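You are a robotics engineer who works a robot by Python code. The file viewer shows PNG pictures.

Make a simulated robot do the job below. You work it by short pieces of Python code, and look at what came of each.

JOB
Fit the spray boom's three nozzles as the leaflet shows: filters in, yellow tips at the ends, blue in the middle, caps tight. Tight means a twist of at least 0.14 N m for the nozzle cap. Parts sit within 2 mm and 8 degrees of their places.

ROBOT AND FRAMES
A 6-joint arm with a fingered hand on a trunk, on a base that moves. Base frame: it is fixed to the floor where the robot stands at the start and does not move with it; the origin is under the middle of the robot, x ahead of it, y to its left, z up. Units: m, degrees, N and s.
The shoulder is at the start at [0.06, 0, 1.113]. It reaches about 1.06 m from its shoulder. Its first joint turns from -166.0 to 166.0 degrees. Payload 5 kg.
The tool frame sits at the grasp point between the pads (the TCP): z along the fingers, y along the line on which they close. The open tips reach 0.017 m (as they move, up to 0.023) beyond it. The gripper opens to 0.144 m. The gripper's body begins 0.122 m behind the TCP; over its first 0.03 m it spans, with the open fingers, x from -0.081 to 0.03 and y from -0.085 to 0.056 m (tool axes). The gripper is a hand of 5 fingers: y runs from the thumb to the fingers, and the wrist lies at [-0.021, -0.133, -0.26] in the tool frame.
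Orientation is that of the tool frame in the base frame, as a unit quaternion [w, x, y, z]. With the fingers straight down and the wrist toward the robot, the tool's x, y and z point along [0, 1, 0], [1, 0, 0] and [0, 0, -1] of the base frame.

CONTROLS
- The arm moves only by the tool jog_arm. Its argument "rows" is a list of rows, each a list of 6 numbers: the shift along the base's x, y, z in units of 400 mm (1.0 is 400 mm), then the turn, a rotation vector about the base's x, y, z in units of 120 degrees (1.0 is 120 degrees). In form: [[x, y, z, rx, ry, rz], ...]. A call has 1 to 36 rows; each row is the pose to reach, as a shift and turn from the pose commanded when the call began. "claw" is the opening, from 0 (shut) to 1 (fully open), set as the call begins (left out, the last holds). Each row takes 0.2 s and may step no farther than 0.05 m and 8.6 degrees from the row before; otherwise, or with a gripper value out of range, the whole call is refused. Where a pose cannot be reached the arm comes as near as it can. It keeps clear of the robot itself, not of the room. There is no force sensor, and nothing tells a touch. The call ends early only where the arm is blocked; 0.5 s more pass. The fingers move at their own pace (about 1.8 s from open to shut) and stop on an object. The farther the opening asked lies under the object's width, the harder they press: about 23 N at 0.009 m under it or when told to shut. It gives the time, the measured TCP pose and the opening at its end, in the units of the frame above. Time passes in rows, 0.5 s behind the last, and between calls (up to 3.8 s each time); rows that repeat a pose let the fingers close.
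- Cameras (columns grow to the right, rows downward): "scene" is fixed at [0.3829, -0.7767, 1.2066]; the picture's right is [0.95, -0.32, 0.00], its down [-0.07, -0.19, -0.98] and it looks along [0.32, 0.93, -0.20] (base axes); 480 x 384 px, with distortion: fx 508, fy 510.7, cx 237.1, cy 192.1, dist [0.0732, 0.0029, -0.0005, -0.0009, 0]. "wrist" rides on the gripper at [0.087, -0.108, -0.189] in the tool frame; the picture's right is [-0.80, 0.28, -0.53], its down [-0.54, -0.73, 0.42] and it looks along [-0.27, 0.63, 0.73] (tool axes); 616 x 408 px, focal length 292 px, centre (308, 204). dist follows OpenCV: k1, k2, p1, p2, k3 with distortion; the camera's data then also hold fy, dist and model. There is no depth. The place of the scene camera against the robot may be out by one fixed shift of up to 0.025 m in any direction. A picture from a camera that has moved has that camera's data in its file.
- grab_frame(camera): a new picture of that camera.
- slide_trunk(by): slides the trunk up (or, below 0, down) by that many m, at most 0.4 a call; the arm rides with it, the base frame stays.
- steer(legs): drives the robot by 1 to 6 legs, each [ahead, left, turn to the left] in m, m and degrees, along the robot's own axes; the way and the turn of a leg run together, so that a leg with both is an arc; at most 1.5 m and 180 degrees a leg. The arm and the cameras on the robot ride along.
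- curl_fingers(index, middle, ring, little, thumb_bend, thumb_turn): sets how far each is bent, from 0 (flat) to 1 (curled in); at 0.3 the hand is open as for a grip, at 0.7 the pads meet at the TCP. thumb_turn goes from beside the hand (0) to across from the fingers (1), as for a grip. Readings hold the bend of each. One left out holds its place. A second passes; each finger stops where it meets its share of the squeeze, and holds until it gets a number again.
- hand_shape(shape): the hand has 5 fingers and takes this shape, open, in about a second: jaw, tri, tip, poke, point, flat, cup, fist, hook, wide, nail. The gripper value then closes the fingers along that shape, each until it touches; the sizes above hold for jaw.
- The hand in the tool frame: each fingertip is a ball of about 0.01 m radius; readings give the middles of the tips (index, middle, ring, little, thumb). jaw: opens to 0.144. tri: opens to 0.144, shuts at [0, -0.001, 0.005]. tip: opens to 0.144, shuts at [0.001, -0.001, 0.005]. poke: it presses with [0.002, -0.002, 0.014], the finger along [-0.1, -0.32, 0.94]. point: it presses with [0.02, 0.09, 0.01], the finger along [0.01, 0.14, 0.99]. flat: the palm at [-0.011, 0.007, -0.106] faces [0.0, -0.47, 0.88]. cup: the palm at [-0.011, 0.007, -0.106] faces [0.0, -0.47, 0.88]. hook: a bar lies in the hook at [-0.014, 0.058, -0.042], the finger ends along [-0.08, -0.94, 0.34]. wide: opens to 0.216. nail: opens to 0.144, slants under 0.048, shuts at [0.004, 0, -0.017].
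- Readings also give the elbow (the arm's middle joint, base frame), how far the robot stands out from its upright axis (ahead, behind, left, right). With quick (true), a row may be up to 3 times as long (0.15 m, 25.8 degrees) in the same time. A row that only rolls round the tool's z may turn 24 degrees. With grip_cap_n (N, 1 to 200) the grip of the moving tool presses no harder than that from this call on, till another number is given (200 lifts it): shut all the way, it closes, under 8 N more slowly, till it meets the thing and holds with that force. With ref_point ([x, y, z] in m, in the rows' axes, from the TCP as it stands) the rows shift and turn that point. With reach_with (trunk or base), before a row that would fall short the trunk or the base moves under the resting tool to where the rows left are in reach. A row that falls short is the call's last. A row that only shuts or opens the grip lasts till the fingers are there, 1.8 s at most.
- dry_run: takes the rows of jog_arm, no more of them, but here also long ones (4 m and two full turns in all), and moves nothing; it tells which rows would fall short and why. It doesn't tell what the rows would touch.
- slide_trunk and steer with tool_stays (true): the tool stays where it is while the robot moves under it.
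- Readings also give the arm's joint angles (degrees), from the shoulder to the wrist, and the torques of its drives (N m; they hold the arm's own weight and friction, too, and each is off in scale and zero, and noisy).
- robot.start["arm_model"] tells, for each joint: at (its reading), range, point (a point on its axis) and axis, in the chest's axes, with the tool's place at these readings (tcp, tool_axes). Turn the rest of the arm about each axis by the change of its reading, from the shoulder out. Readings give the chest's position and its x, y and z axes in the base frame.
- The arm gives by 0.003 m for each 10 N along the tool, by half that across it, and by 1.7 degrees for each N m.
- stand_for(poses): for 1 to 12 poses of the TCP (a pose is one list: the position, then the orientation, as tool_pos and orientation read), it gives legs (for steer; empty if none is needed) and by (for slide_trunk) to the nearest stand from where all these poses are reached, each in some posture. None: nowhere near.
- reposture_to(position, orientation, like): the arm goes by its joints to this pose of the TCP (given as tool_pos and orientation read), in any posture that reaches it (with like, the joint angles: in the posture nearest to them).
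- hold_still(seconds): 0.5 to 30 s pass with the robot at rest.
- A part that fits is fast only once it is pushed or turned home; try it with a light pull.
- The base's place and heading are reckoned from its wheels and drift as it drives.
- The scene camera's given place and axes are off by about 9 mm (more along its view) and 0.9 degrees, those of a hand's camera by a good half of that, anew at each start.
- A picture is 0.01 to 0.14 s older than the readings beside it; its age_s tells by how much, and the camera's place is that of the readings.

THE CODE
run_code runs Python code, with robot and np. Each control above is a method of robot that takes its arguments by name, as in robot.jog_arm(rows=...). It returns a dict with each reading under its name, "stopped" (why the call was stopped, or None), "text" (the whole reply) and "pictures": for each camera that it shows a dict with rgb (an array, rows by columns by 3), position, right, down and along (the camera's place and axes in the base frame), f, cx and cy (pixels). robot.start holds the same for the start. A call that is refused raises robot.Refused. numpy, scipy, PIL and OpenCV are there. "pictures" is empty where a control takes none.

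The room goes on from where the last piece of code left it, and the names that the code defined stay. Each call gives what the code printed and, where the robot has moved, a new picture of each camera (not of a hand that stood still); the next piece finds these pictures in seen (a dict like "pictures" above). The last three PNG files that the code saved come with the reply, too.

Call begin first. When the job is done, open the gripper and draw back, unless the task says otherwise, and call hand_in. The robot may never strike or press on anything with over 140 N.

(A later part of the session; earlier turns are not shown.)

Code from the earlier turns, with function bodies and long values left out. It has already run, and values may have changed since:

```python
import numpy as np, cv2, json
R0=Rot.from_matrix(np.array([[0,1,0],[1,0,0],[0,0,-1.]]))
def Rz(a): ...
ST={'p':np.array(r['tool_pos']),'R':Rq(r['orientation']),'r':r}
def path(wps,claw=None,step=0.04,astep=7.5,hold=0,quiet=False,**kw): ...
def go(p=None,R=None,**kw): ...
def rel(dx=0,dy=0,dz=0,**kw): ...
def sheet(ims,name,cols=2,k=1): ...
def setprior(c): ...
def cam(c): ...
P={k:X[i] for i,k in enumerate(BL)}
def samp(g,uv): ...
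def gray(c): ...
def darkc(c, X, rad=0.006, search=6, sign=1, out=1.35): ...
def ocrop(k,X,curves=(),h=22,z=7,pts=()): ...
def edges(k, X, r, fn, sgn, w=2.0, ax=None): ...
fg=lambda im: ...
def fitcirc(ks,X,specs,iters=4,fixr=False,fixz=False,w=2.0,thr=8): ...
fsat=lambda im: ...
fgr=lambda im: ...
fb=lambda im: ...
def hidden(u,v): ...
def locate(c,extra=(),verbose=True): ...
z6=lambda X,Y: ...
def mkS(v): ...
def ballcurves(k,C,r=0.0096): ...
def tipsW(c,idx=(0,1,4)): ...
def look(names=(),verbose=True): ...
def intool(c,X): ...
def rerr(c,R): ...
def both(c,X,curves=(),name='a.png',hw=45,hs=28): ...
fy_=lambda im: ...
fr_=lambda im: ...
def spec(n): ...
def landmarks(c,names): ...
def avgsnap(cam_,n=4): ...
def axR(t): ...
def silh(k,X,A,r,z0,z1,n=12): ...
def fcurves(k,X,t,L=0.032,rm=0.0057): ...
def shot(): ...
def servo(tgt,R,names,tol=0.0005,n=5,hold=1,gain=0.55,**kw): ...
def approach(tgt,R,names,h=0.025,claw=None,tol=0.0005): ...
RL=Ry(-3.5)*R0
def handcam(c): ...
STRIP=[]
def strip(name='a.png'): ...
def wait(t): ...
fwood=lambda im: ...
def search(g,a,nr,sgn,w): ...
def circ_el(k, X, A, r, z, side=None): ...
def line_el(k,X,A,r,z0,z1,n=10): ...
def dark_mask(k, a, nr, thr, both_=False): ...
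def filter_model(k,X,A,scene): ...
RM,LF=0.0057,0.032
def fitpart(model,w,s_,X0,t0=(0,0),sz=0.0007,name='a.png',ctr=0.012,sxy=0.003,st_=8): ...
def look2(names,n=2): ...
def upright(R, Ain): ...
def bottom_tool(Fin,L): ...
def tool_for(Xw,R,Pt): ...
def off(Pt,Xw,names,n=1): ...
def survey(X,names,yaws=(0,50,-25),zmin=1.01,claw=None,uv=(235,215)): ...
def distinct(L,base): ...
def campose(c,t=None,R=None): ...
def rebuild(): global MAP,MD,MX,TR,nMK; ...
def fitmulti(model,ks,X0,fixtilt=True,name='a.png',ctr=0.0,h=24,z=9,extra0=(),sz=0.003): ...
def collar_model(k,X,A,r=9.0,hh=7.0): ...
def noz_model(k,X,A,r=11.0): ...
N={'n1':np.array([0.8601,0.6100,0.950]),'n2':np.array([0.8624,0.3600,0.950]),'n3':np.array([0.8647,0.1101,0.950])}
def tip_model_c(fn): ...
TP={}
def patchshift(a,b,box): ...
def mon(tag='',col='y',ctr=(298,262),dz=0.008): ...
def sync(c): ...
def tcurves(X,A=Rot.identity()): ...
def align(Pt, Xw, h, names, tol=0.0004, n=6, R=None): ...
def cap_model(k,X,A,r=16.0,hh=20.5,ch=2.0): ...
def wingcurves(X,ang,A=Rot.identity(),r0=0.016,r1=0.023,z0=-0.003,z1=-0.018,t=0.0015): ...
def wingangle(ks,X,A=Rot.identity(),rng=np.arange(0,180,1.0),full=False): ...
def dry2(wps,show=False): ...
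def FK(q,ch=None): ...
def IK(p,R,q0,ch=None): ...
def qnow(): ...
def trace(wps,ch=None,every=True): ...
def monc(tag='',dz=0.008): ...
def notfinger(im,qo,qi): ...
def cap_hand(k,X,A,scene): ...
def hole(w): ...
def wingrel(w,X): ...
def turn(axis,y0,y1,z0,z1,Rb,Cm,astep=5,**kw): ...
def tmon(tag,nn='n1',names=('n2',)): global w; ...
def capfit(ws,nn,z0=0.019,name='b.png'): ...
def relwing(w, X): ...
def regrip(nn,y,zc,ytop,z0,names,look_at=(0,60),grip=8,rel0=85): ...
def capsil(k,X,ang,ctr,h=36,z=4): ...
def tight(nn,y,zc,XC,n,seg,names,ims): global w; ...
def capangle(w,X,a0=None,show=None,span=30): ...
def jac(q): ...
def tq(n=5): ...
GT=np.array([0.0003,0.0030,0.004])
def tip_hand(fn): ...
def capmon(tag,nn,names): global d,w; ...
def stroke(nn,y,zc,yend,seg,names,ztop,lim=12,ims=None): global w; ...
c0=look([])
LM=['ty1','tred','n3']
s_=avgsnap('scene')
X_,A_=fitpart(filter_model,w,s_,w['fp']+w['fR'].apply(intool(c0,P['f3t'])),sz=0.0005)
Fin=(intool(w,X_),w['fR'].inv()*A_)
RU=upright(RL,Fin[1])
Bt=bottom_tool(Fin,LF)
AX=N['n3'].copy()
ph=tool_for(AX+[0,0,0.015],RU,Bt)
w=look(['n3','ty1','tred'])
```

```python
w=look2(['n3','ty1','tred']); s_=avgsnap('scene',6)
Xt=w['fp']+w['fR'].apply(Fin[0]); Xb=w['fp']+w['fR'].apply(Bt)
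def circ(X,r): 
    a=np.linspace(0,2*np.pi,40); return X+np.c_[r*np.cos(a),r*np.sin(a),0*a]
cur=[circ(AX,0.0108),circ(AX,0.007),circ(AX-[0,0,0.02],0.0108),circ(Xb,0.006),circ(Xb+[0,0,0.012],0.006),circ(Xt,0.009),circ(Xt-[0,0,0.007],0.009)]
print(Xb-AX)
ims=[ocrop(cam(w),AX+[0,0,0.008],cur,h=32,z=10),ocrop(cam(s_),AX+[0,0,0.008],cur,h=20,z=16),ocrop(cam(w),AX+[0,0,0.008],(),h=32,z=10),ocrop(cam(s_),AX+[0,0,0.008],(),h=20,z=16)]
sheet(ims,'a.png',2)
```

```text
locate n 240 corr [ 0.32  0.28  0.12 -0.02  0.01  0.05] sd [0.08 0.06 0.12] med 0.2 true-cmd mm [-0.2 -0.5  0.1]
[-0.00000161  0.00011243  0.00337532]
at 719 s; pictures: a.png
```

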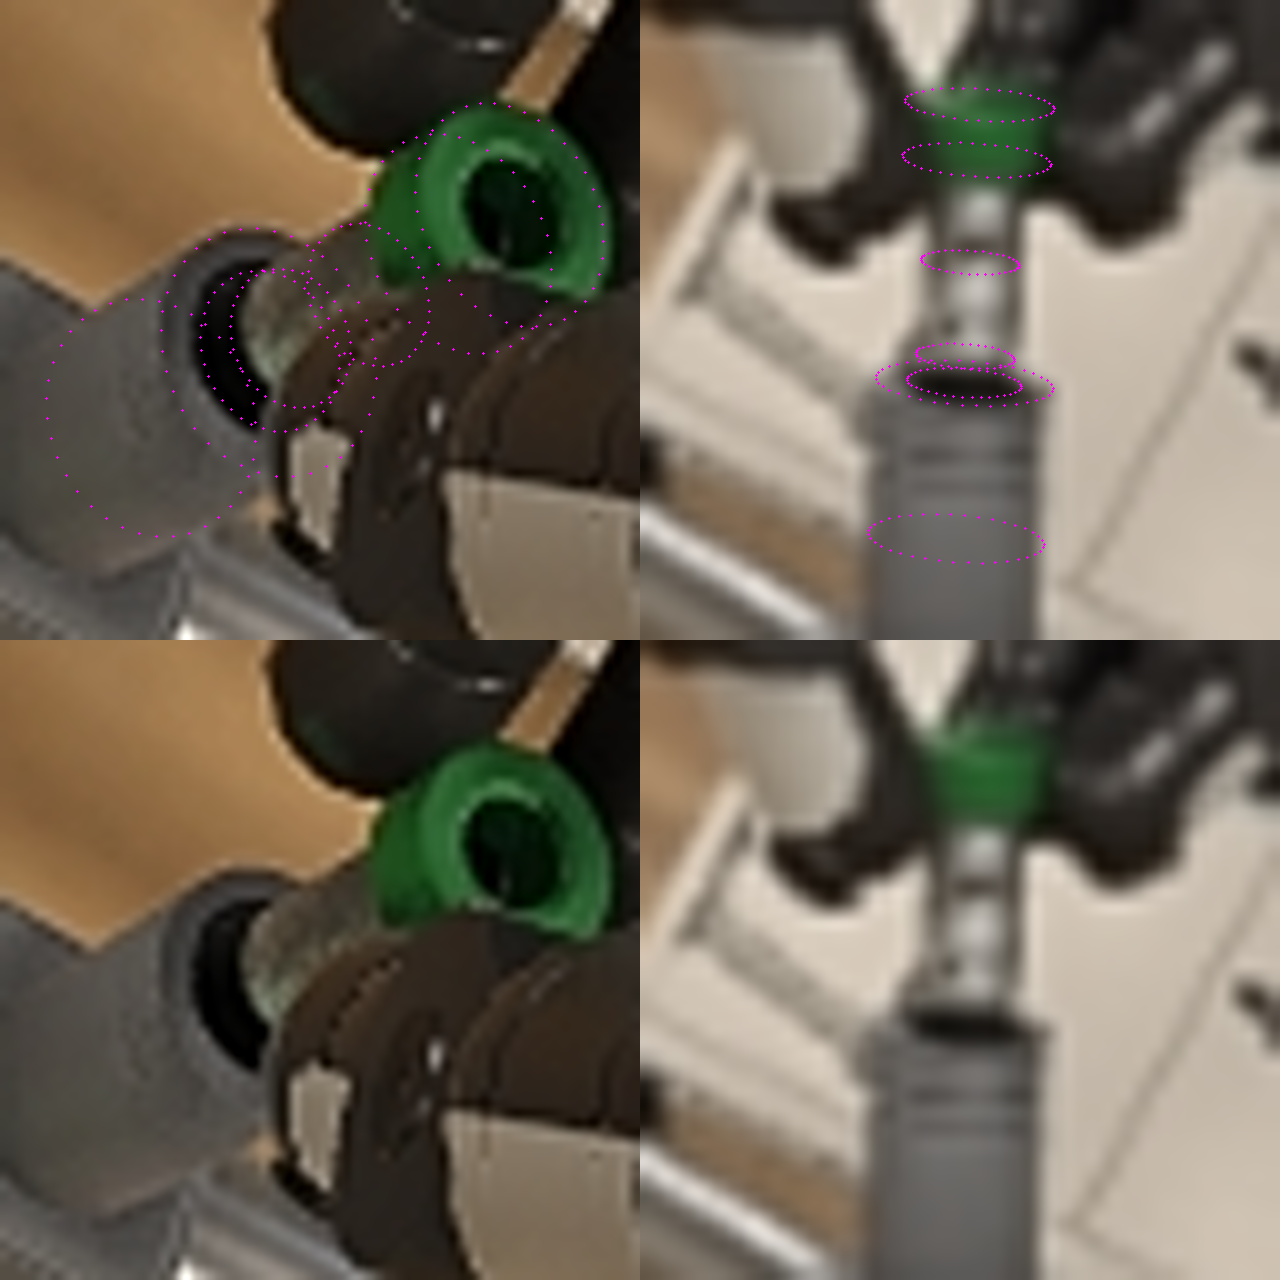

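```python
STRIP.clear()
nm=['ty1','tred']
rel(-0.0006,0.0002,-0.003); mon('d','g'); off(Bt,AX,nm)
rel(0,0,-0.003); mon('d','g'); off(Bt,AX,nm)
rel(0,0,-0.004); mon('d','g'); off(Bt,AX,nm)
strip()
```

```text
t 719.5 pos [0.8619, 0.1096, 0.9837] err mm [-0.2 -0.8  1.1] rot err [-0.05  0.23 -0.01] w 0.0067 stop None
d t 719.5 w 0.0067 [[12.5, 12.9, 6.2], [-11.6, 14.7, 6.0], [0.5, -15.6, 5.0]] blob 302.28 257.26 241
  off [-0.9  0.3  1. ]
t 719.9 pos [0.8609, 0.1094, 0.9792] err mm [-1.2 -1.  -0.4] rot err [-0.05  0.23 -0.18] w 0.0067 stop None
d t 719.9 w 0.0067 [[12.5, 12.9, 6.2], [-11.6, 14.7, 6.0], [0.5, -15.6, 5.0]] blob 302.28 257.26 242
  off [-0.8  0.2 -2.3]
t 720.4 pos [0.8615, 0.109, 0.9764] err mm [-0.6 -1.4  0.8] rot err [-0.05  0.23 -0.18] w 0.0067 stop None
d t 720.4 w 0.0067 [[12.5, 12.9, 6.2], [-11.6, 14.7, 6.0], [0.5, -15.6, 5.0]] blob 302.23 257.29 240
  off [-0.9  0.5 -6.3]
at 720 s; pictures: scene, wrist, a.png
```

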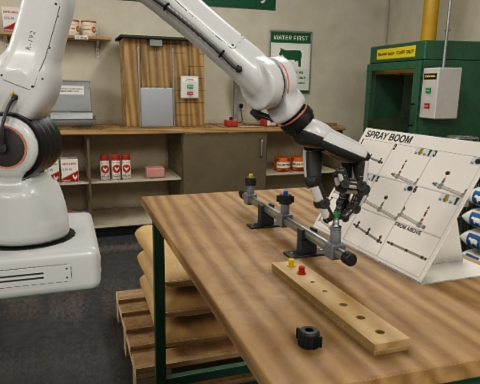

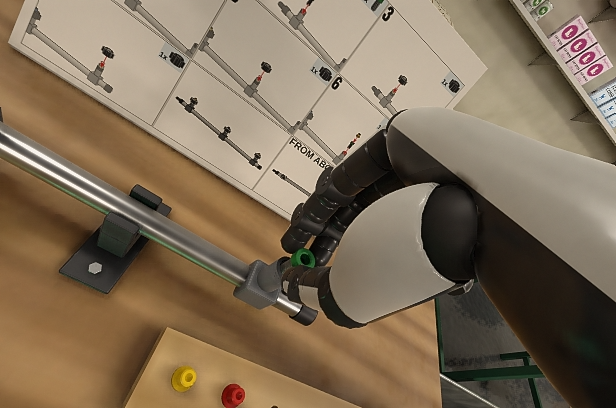

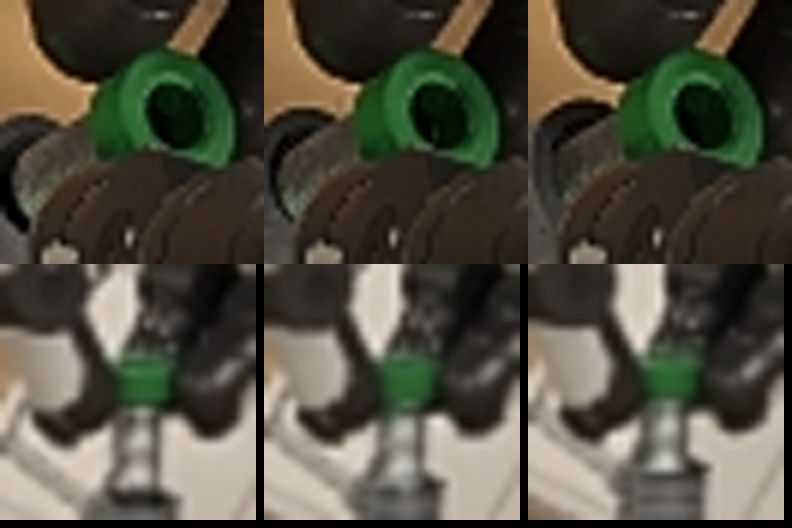

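```python
rel(0.0002,-0.0002,-0.005); mon('d','g'); off(Bt,AX,nm)
rel(0,0,-0.0055); mon('d','g'); off(Bt,AX,nm)
go(claw=0.2,hold=4); mon('open','g')
strip('b.png')
go(ST['p']+[0,0,0.05],step=0.008)
ws=survey(AX+[0,0,0.0075],['ty1','tred'],yaws=(0,45,75),zmin=1.01)
r=fitmulti(collar_model,[cam(w) for w in ws],AX+[0,0,0.0075])
print('collar top over rim mm',np.round((r[0]-AX)*1000,2))
```

```text
t 721.1 pos [0.8627, 0.1098, 0.972] err mm [ 0.4 -0.4  1.4] rot err [-0.05  0.23 -0.01] w 0.0067 stop None
d t 721.1 w 0.0067 [[12.5, 12.9, 6.2], [-11.6, 14.7, 6.0], [0.5, -15.6, 5.0]] blob 302.24 257.43 253
  off [ -0.   0. -11.]
t 721.7 pos [0.8622, 0.1093, 0.9656] err mm [-0.1 -0.9  0.5] rot err [-0.05  0.23 -0.01] w 0.0067 stop None
d t 721.7 w 0.0067 [[12.5, 12.9, 6.2], [-11.6, 14.7, 6.0], [0.5, -15.6, 5.0]] blob 301.82 257.4 255
  off [ -0.5   0.2 -17.4]
t 723.8 pos [0.8624, 0.1092, 0.9659] err mm [ 0.1 -1.   0.8] rot err [-0.05  0.23 -0.18] w 0.0265 stop None
open t 723.8 w 0.0265 [[12.3, 24.3, 6.4], [-12.1, 24.7, 5.9], [-1.1, -26.3, 4.2]] blob 295.75 263.93 327
t 725.7 pos [0.8613, 0.1097, 1.0169] err mm [-1.  -0.5  1.8] rot err [-0.05  0.06 -0.17] w 0.0265 stop None
locate n 386 corr [-0.17 -0.5   0.51  0.06  0.01  0.01] sd [0.07 0.06 0.1 ] med 0.2 true-cmd mm [-1.  -0.5  0.3]
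locate n 202 corr [ 0.03 -0.52 -0.11 -0.05 -0.02  0.04] sd [0.13 0.09 0.19] med 0.19 true-cmd mm [-0.1 -1.1  0.8]
locate n 132 corr [ 0.44 -0.32  0.03  0.01 -0.02  0.03] sd [0.12 0.09 0.14] med 0.22 true-cmd mm [ 0.8 -2.3 -0.5]
multi [0.8647 0.11   0.9571] rest [ 0. -0.] sd [0.11 0.08 0.2  0.01 0.01] n [56, 56, 56]
collar top over rim mm [ 0.01 -0.05  7.08]
at 730 s; pictures: scene, wrist, b.png, a.png
```

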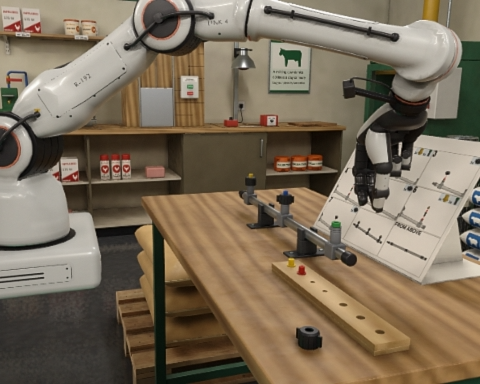

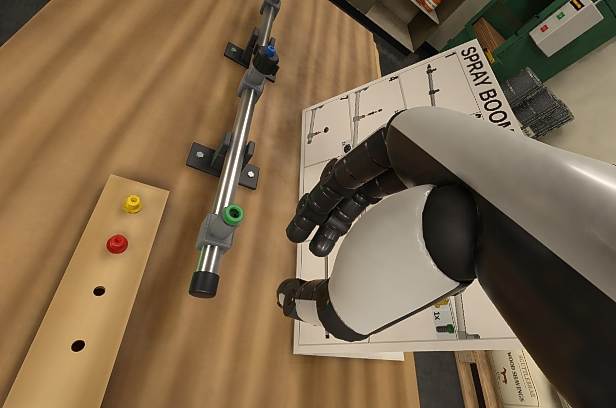

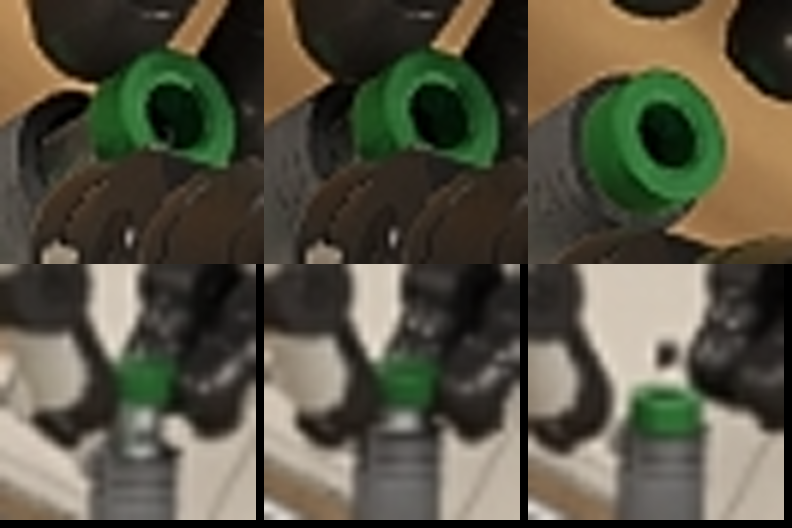

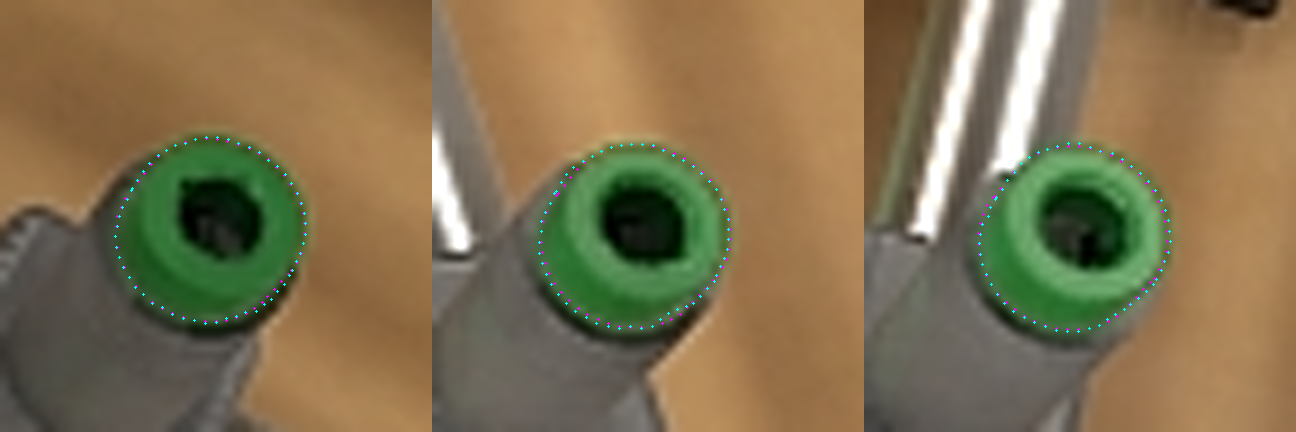

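```python
RT=Rz(-72)*R0
tgt=np.r_[TP['y1'][:2],0.8826]-RT.apply(GT)
wps=[(np.array([0.78,0.08,1.02]),Rz(20)*R0),(np.array([0.76,0.06,1.02]),Rz(-10)*R0),(np.array([0.76,0.06,1.02]),Rz(-40)*R0),(np.array([0.76,0.06,1.02]),RT),(np.r_[tgt[:2],0.96],RT),(tgt,RT),(np.r_[tgt[:2],0.93],RT),(np.array([0.75,0.05,0.99]),RT),(np.array([0.735,-0.03,0.99]),Rz(-36)*R0),(np.array([0.735,-0.03,0.99]),R0),(np.array([0.735,-0.03,0.92]),R0)]
trace(wps)
print(dry2(wps[:6]))
```

```text
[0.78 0.08 1.02] yaw 20 [ 33.   6. 115.  31.  50. -95.] res 0.0 min j6 50 wrist [0.66 0.01 1.28]
[0.76 0.06 1.02] yaw -10 [ 30.  -2. 125.  21.  29. -49.] res 0.0 min j6 29 wrist [0.63 0.06 1.28]
[0.76 0.06 1.02] yaw -40 [ 19.  -4. 126. -37.  29.  37.] res 0.0 min j6 24 wrist [0.64 0.13 1.28]
[0.76 0.06 1.02] yaw -72 [ 11.   2. 120. -60.  56.  75.] res 0.0 min j6 35 wrist [0.7  0.18 1.28]
[0.778 0.132 0.96 ] yaw -72 [  1.   9. 121. -65.  57.  90.] res 0.0 min j6 57 wrist [0.72 0.25 1.22]
[0.778 0.132 0.887] yaw -72 [  1.  17. 123. -71.  50. 104.] res 0.0 min j6 50 wrist [0.72 0.25 1.15]
[0.778 0.132 0.93 ] yaw -72 [  1.  12. 122. -67.  54.  96.] res 0.0 min j6 54 wrist [0.72 0.25 1.19]
[0.75 0.05 0.99] yaw -72 [ 12.   4. 123. -62.  52.  80.] res 0.0 min j6 52 wrist [0.69 0.17 1.25]
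[ 0.735 -0.03   0.99 ] yaw -36 [ 34.   2. 125.  -9.  19.   1.] res 0.0 min j6 19 wrist [0.61 0.03 1.25]
[ 0.735 -0.03   0.99 ] yaw 0 [ 44.   8. 118.  36.  41. -89.] res 0.0 min j6 20 wrist [ 0.6  -0.05  1.25]
[ 0.735 -0.03   0.92 ] yaw 0 [  44.   15.  121.   51.   34. -102.] res 0.0 min j6 34 wrist [ 0.6  -0.05  1.18]
every row is in reach
at 730 s; pictures: scene, wrist
```

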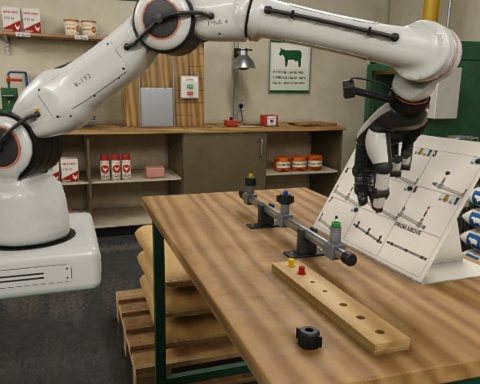

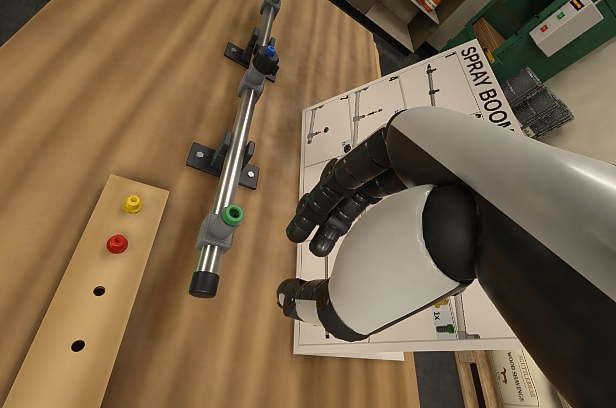

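```python
path(wps[:4],step=0.03,astep=6,claw=0.1)
go(np.r_[tgt[:2],0.94],RT,step=0.02,hold=2)
w=look(['ty1','tred'])
print(rerr(w,RT) if False else '', np.round((w['fp']-ST['p'])*1000,2))
print('q',np.round(qnow(),1))
```

```text
t 735.8 pos [0.76, 0.0614, 1.0208] err mm [0.  1.4 0.8] rot err [ 0.04 -0.23 -0.28] w 0.0134 stop None
t 737.5 pos [0.7763, 0.1311, 0.939] err mm [-2.1 -0.6 -1. ] rot err [ 0.02 -0.11 -0.05] w 0.0134 stop None
locate n 116 corr [ 0.69 -0.01 -0.   -0.06  0.02 -0.04] sd [0.11 0.13 0.2 ] med 0.26 true-cmd mm [-0.  -0.  -0.7]
 [-0.02 -0.02 -0.75]
q [  0.8  11.2 122.  -66.2  54.6  94.1]
at 738 s; pictures: scene, wrist
```

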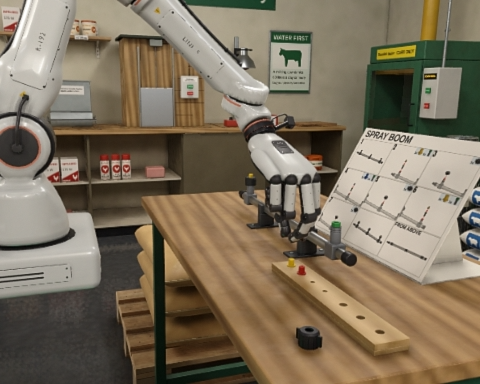

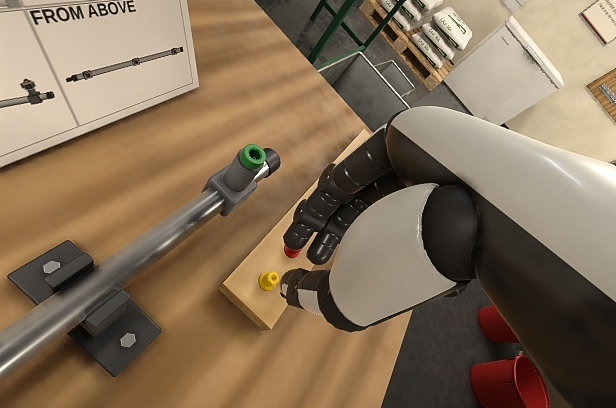

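```python
r=approach(tgt+[0,0,0.0009],RT,['ty1'],h=0.025)
w=look2(['ty1'])
print('flange in tool',np.round(intool(w,TP['y1'])*1000,2),'tips',np.round(w['tips'][[0,1,4]]*1000,1))
both(w,TP['y1']+[0,0,0.01],tcurves(TP['y1']))
```

```text
pre [-0.1  0.2  5.7]
  err [0.8 0.6 0.3] [ 0.11 -0.01 -0.13]
  err [-0.9  0.6  0.7] [ 0.06 -0.04 -0.1 ]
  err [-0.3 -0.3  0. ] [ 0.08 -0.01 -0.08]
locate n 32 corr [ 0.07  0.53  0.06 -0.02 -0.06  0.02] sd [0.11 0.12 0.23] med 0.29 true-cmd mm [-0.2 -0.3 -0.1]
flange in tool [ 0.68  2.86 19.57] tips [[ 11.8  16.7   6.5]
 [-12.1  16.9   5.6]
 [  0.2 -18.2   3.2]]
at 740 s; pictures: scene, wrist, a.png
```

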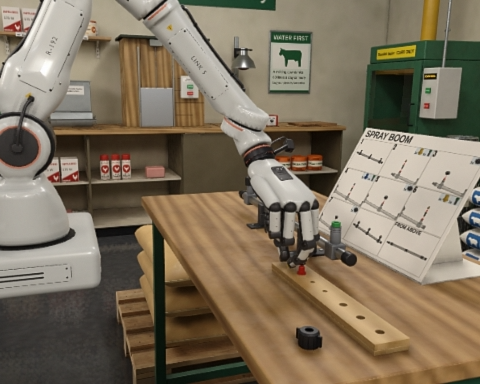

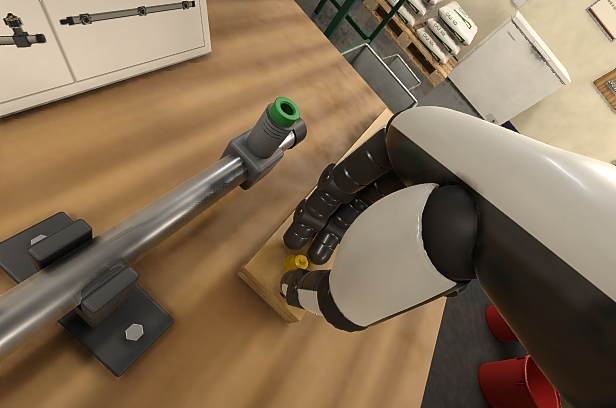

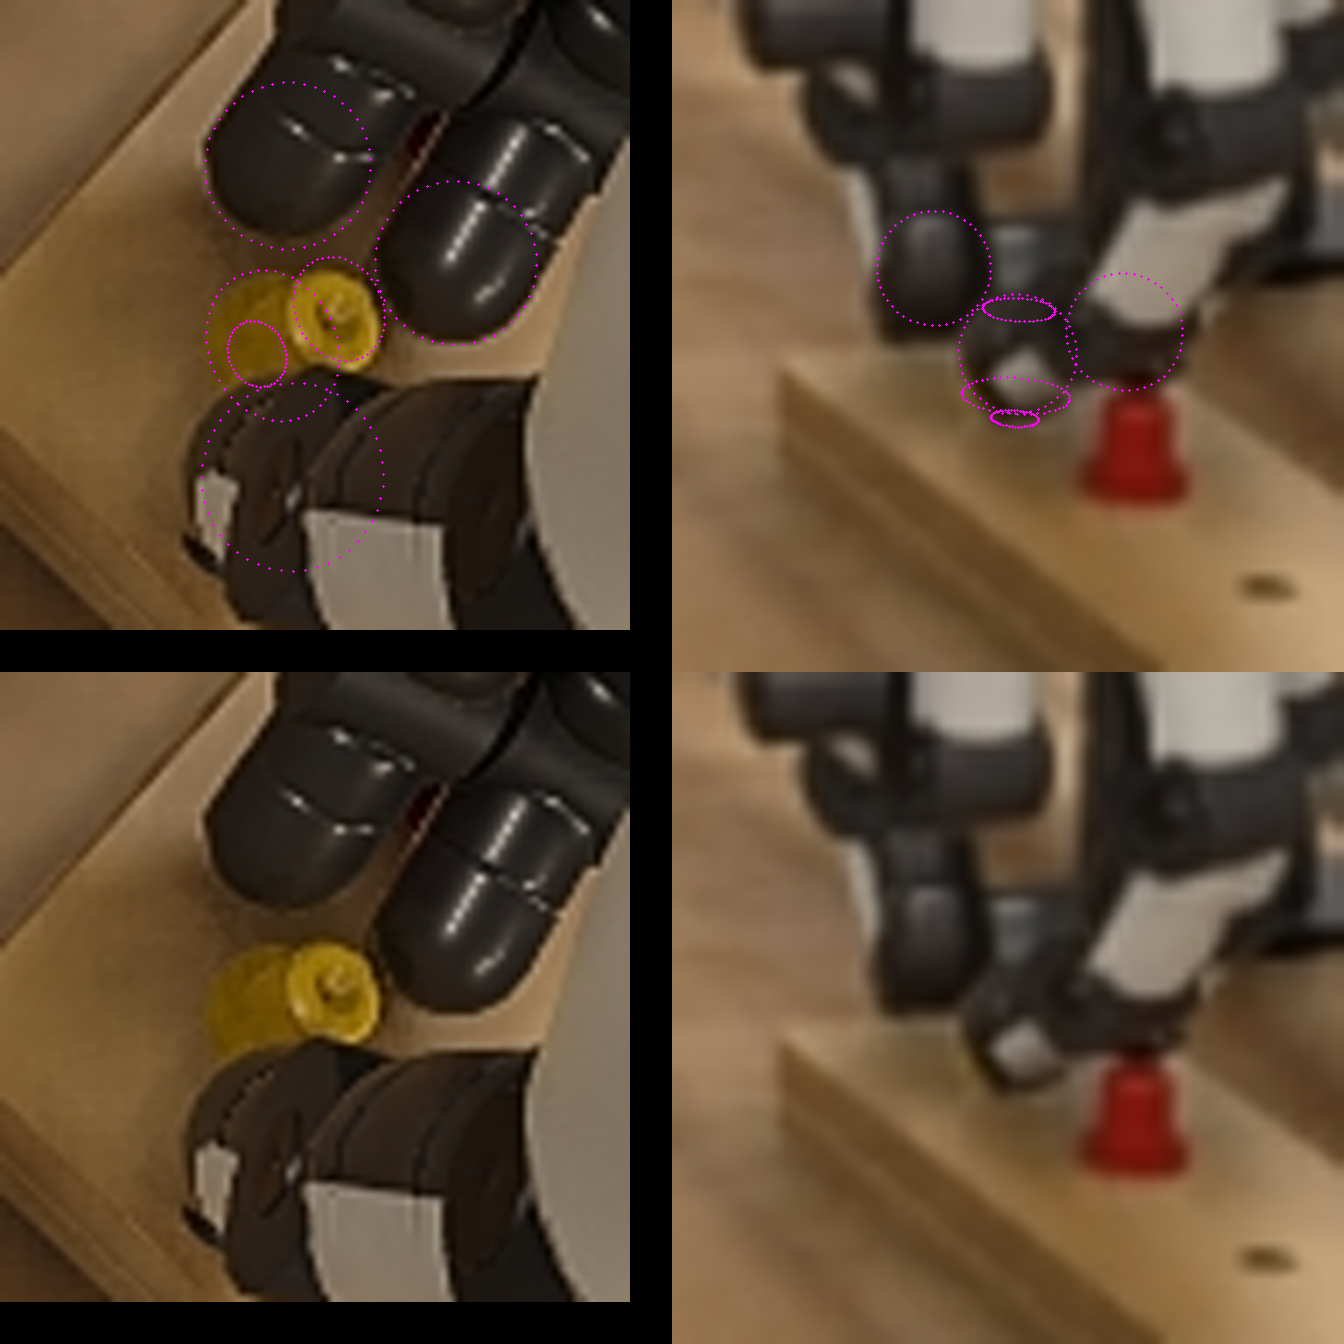

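```python
STRIP.clear()
mon('open','y')
go(claw=0,grip_cap_n=1.5,hold=5); mon('closed','y')
w=look([]); 
rel(0,0,-0.0015); mon('down','y')
c0=look([])
print('flange in tool',np.round(intool(c0,TP['y1'])*1000,2))
rel(0,0,0.004); mon('up','y')
strip()
```

```text
open t 740.3 w 0.0134 [[11.8, 16.7, 6.5], [-12.1, 16.9, 5.6], [0.2, -18.2, 3.2]] blob 295.18 262.09 298
t 742.1 pos [0.7774, 0.1313, 0.888] err mm [-0.9 -0.3  0.4] rot err [ 0.17  0.03 -0.11] w 0.0013 stop None
closed t 742.1 w 0.0013 [[12.3, 11.0, 6.2], [-11.9, 10.9, 4.3], [0.1, -11.9, 4.9]] blob 293.83 258.46 132
locate n 34 corr [ 0.    0.64  0.18 -0.05 -0.06  0.01] sd [0.12 0.12 0.26] med 0.3 true-cmd mm [-0.4  0.   0.1]
t 742.6 pos [0.7775, 0.1323, 0.887] err mm [-0.8  0.7  0.9] rot err [ 0.17  0.03 -0.11] w 0.0018 stop None
down t 742.6 w 0.0018 [[12.3, 11.0, 6.2], [-11.9, 10.9, 4.3], [0.1, -11.9, 4.9]] blob 294.22 258.63 134
locate n 38 corr [-0.42 -0.05  0.14  0.   -0.02 -0.02] sd [0.1  0.11 0.25] med 0.25 true-cmd mm [-0.4  0.4  0.9]
flange in tool [ 0.58  3.56 19.11]
t 743.2 pos [0.7786, 0.132, 0.8905] err mm [0.3 0.4 0.4] rot err [ 0.17  0.03 -0.11] w 0.0018 stop None
up t 743.2 w 0.0018 [[12.3, 11.0, 6.2], [-11.9, 10.9, 4.3], [0.1, -11.9, 4.9]] blob 294.72 258.47 118
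at 743 s; pictures: scene, wrist, a.png
```

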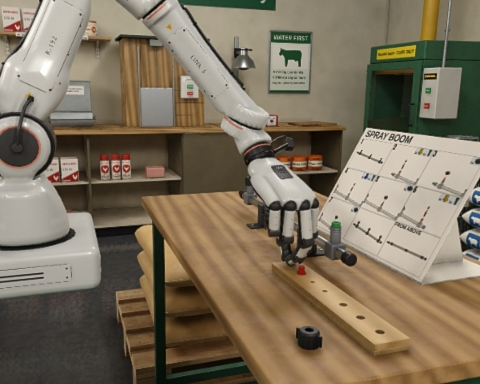

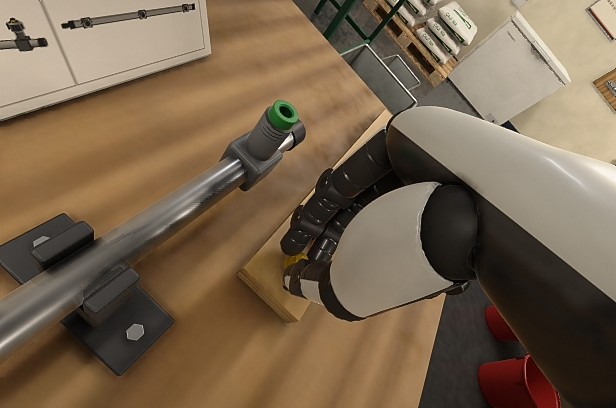

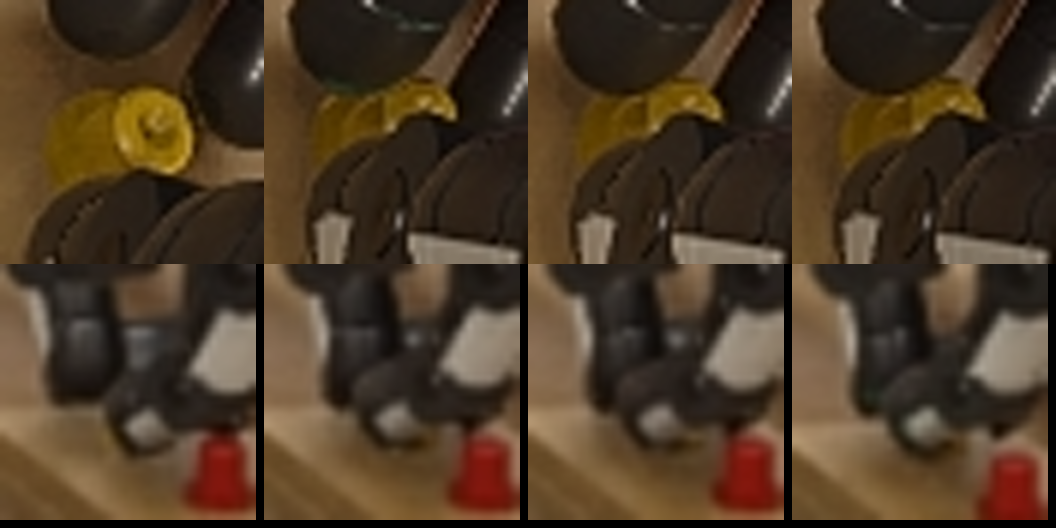

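```python
rel(0,0,0.005); mon('up','y')
go(ST['p']+[0,0,0.015],step=0.005,hold=1); mon('up','y')
go(np.r_[ST['p'][:2],0.93],step=0.007,hold=1); mon('up','y')
strip()
```

```text
t 743.6 pos [0.7781, 0.1315, 0.8954] err mm [-0.2 -0.1  0.3] rot err [ 0.17  0.03 -0.11] w 0.0018 stop None
up t 743.6 w 0.0018 [[12.3, 11.0, 6.2], [-11.9, 10.9, 4.3], [0.1, -11.9, 4.9]] blob 294.02 258.65 123
t 744.5 pos [0.7774, 0.1316, 0.9095] err mm [-0.9 -0.  -0.6] rot err [ 0.08 -0.1  -0.11] w 0.0018 stop None
up t 744.5 w 0.0018 [[12.3, 11.0, 6.2], [-11.9, 10.9, 4.3], [0.1, -11.9, 4.9]] blob 294.52 258.66 136
t 745.6 pos [0.777, 0.1314, 0.9304] err mm [-1.3 -0.2  0.4] rot err [ 0.17  0.03 -0.11] w 0.0015 stop None
up t 745.6 w 0.0015 [[12.3, 11.0, 6.2], [-11.9, 10.9, 4.3], [0.1, -11.9, 4.9]] blob 294.34 258.56 135
at 746 s; pictures: scene, wrist, a.png
```

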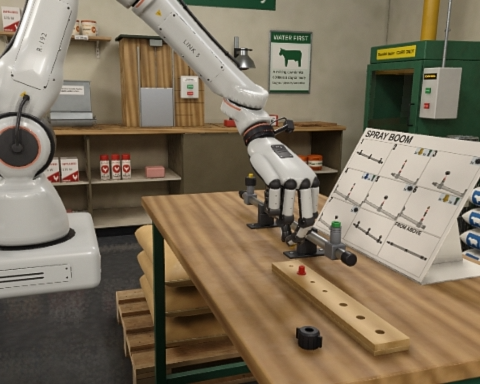

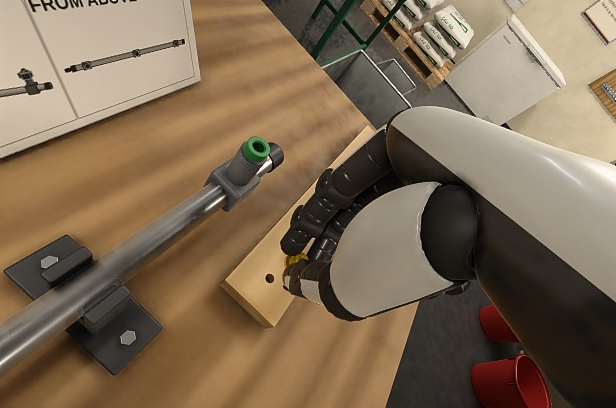

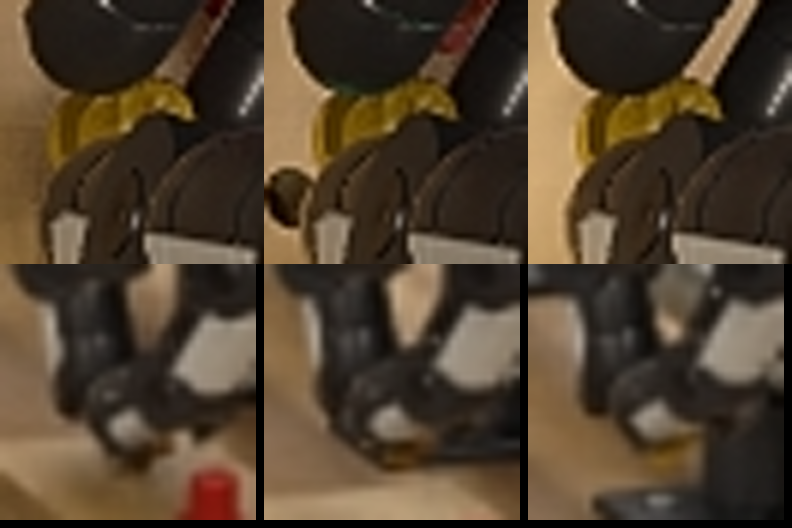

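```python
path([(np.array([0.75,0.05,0.99]),RT)],step=0.012,astep=3); mon('a','y')
path([(np.array([0.735,-0.03,0.995]),Rz(-36)*R0),(np.array([0.735,-0.03,0.995]),R0)],step=0.012,astep=3); mon('b','y')
go(np.array([0.735,-0.03,0.92]),R0,step=0.01,hold=2); mon('c','y')
STRIP.clear()
w=look2(['tred']); s_=avgsnap('scene',6)
T0=np.array([0.0009,0.002,0.0188])
X_,A_=fitpart(tip_hand(fy_),w,s_,w['fp']+w['fR'].apply(T0),sz=0.0005)
print('T',np.round(intool(w,X_)*1000,2),'axis',np.round(A_.apply([0,0,1]),3))
```

```text
t 747.8 pos [0.7491, 0.0477, 0.991] err mm [-0.9 -2.3  1. ] rot err [ 0.24 -0.08 -0.05] w 0.0015 stop None
a t 747.8 w 0.0015 [[12.3, 11.0, 6.2], [-11.9, 10.9, 4.3], [0.1, -11.9, 4.9]] blob 294.3 258.62 125
t 753.1 pos [0.7347, -0.0307, 0.9959] err mm [-0.3 -0.7  0.9] rot err [ 0.  0. -0.] w 0.0015 stop None
b t 753.1 w 0.0015 [[12.3, 11.0, 6.2], [-11.9, 10.9, 4.3], [0.1, -11.9, 4.9]] blob 296.92 258.12 49
t 755.4 pos [0.7337, -0.0289, 0.9198] err mm [-1.3  1.1 -0.2] rot err [ 0.    0.   -0.16] w 0.0015 stop None
c t 755.4 w 0.0015 [[12.3, 11.0, 6.2], [-11.9, 10.9, 4.3], [0.1, -11.9, 4.9]] blob 301.31 256.29 35
locate n 319 corr [ 0.69 -0.9   0.23  0.06  0.03  0.08] sd [0.16 0.07 0.14] med 0.28 true-cmd mm [-0.2 -0.6  0.4]
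fit top in tool [ 0.53  3.65 19.64] tilt [ 3.6 -1.2] sd [0.3  0.32 0.2  3.32 1.73] n [[6, 5], [24, 16]]
T [ 0.53  3.65 19.64] axis [-0.021 -0.063  0.998]
at 755 s; pictures: scene, wrist, a.png
```

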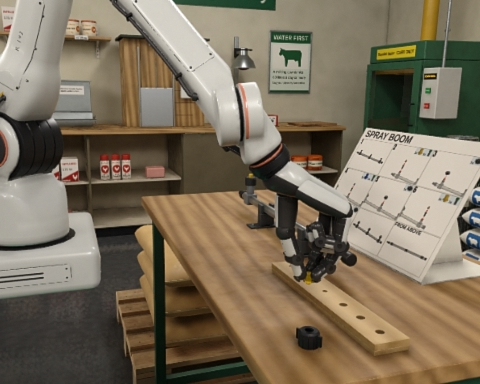

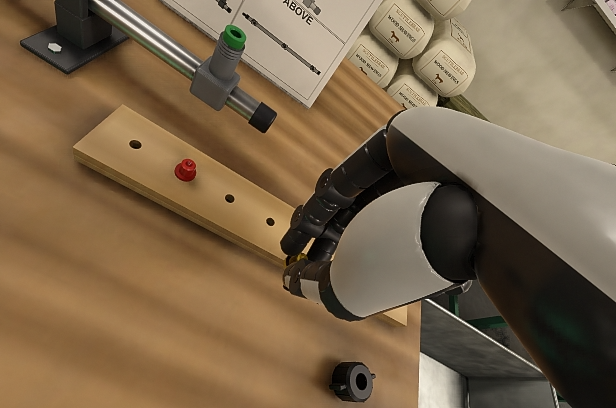

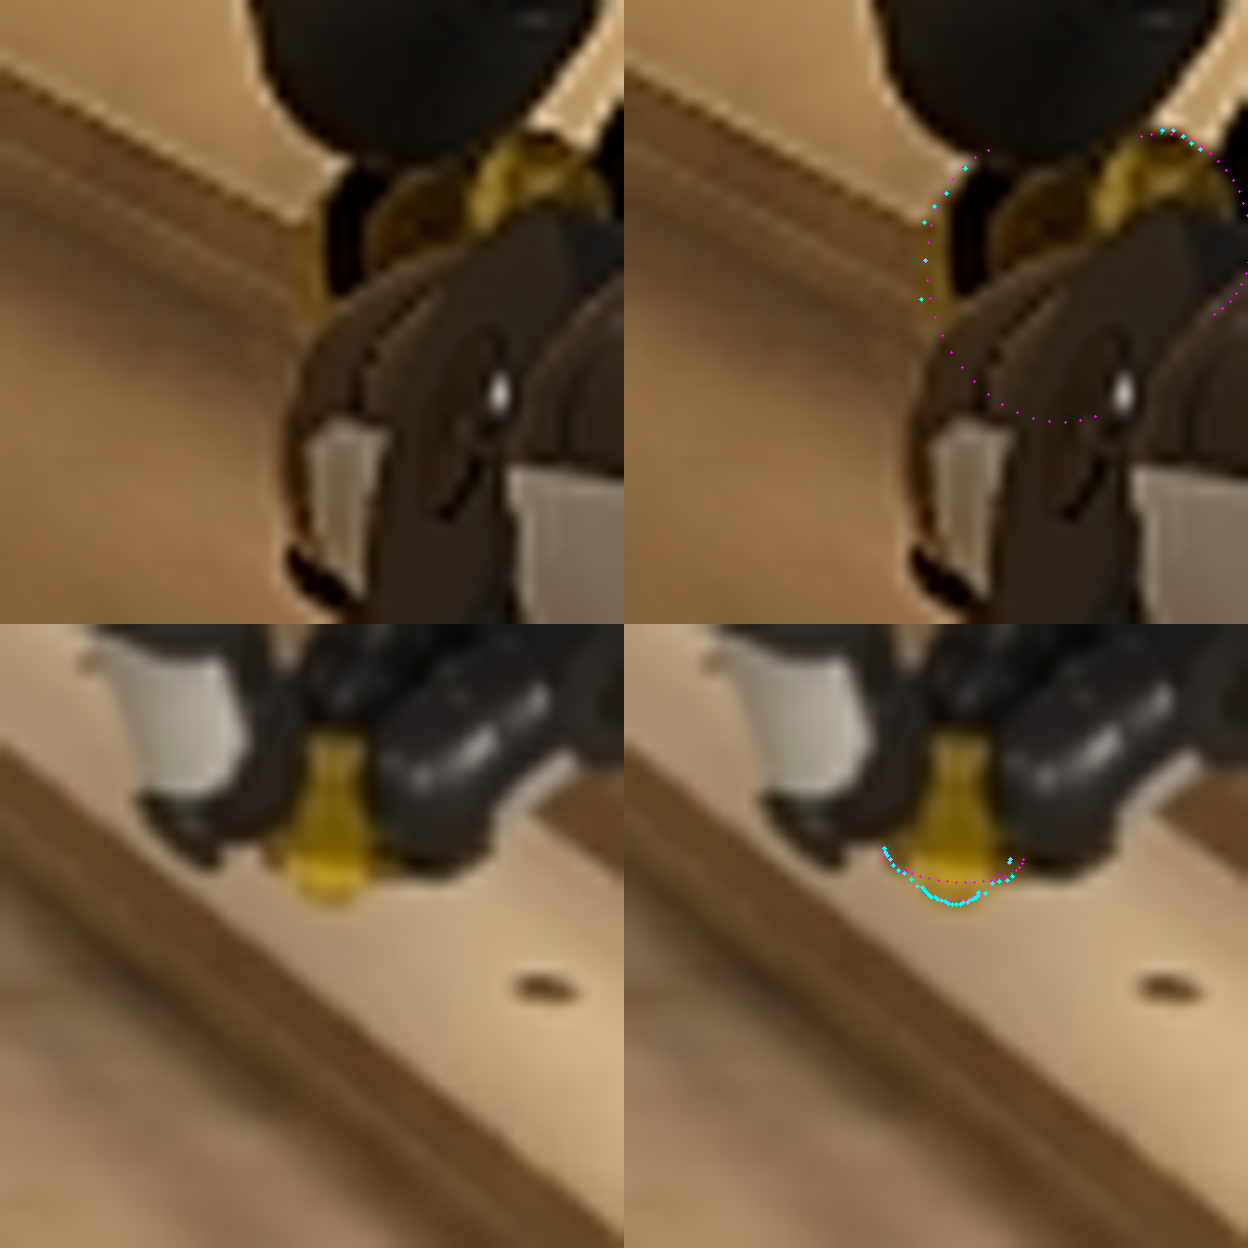

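```python
go(np.array([0.778,-0.075,0.915]),R0,step=0.008,hold=2); mon('c','y')
w=look2(['tred']); s_=avgsnap('scene',6)
T0=np.array([0.0006,0.003,0.0192])
X_,A_=fitpart(tip_hand(fy_),w,s_,w['fp']+w['fR'].apply(T0),sz=0.0005)
T1=intool(w,X_)
print('T',np.round(T1*1000,2),'axis',np.round(A_.apply([0,0,1]),3))
ims=[ocrop(cam(w),X_+[0,0,0.006],tcurves(X_,A_),h=20,z=16),ocrop(cam(s_),X_+[0,0,0.006],tcurves(X_,A_),h=16,z=20)]
sheet(ims,'b.png',2)
```

```text
t 757.4 pos [0.7767, -0.0753, 0.9137] err mm [-1.3 -0.3 -1.3] rot err [ 0.08  0.08 -0.16] w 0.0015 stop None
c t 757.4 w 0.0015 [[12.3, 11.0, 6.2], [-11.9, 10.9, 4.3], [0.1, -11.9, 4.9]] blob 297.16 257.67 45
locate n 313 corr [ 0.65 -0.15  0.11  0.06  0.03  0.06] sd [0.15 0.07 0.16] med 0.37 true-cmd mm [-0.  -0.8 -0.4]
fit top in tool [ 0.8   3.35 19.27] tilt [ 1.8 -1.1] sd [0.32 0.3  0.19 3.55 1.89] n [[11, 5], [24, 12]]
T [ 0.8   3.35 19.27] axis [-0.019 -0.032  0.999]
at 757 s; pictures: scene, wrist, a.png, b.png
```

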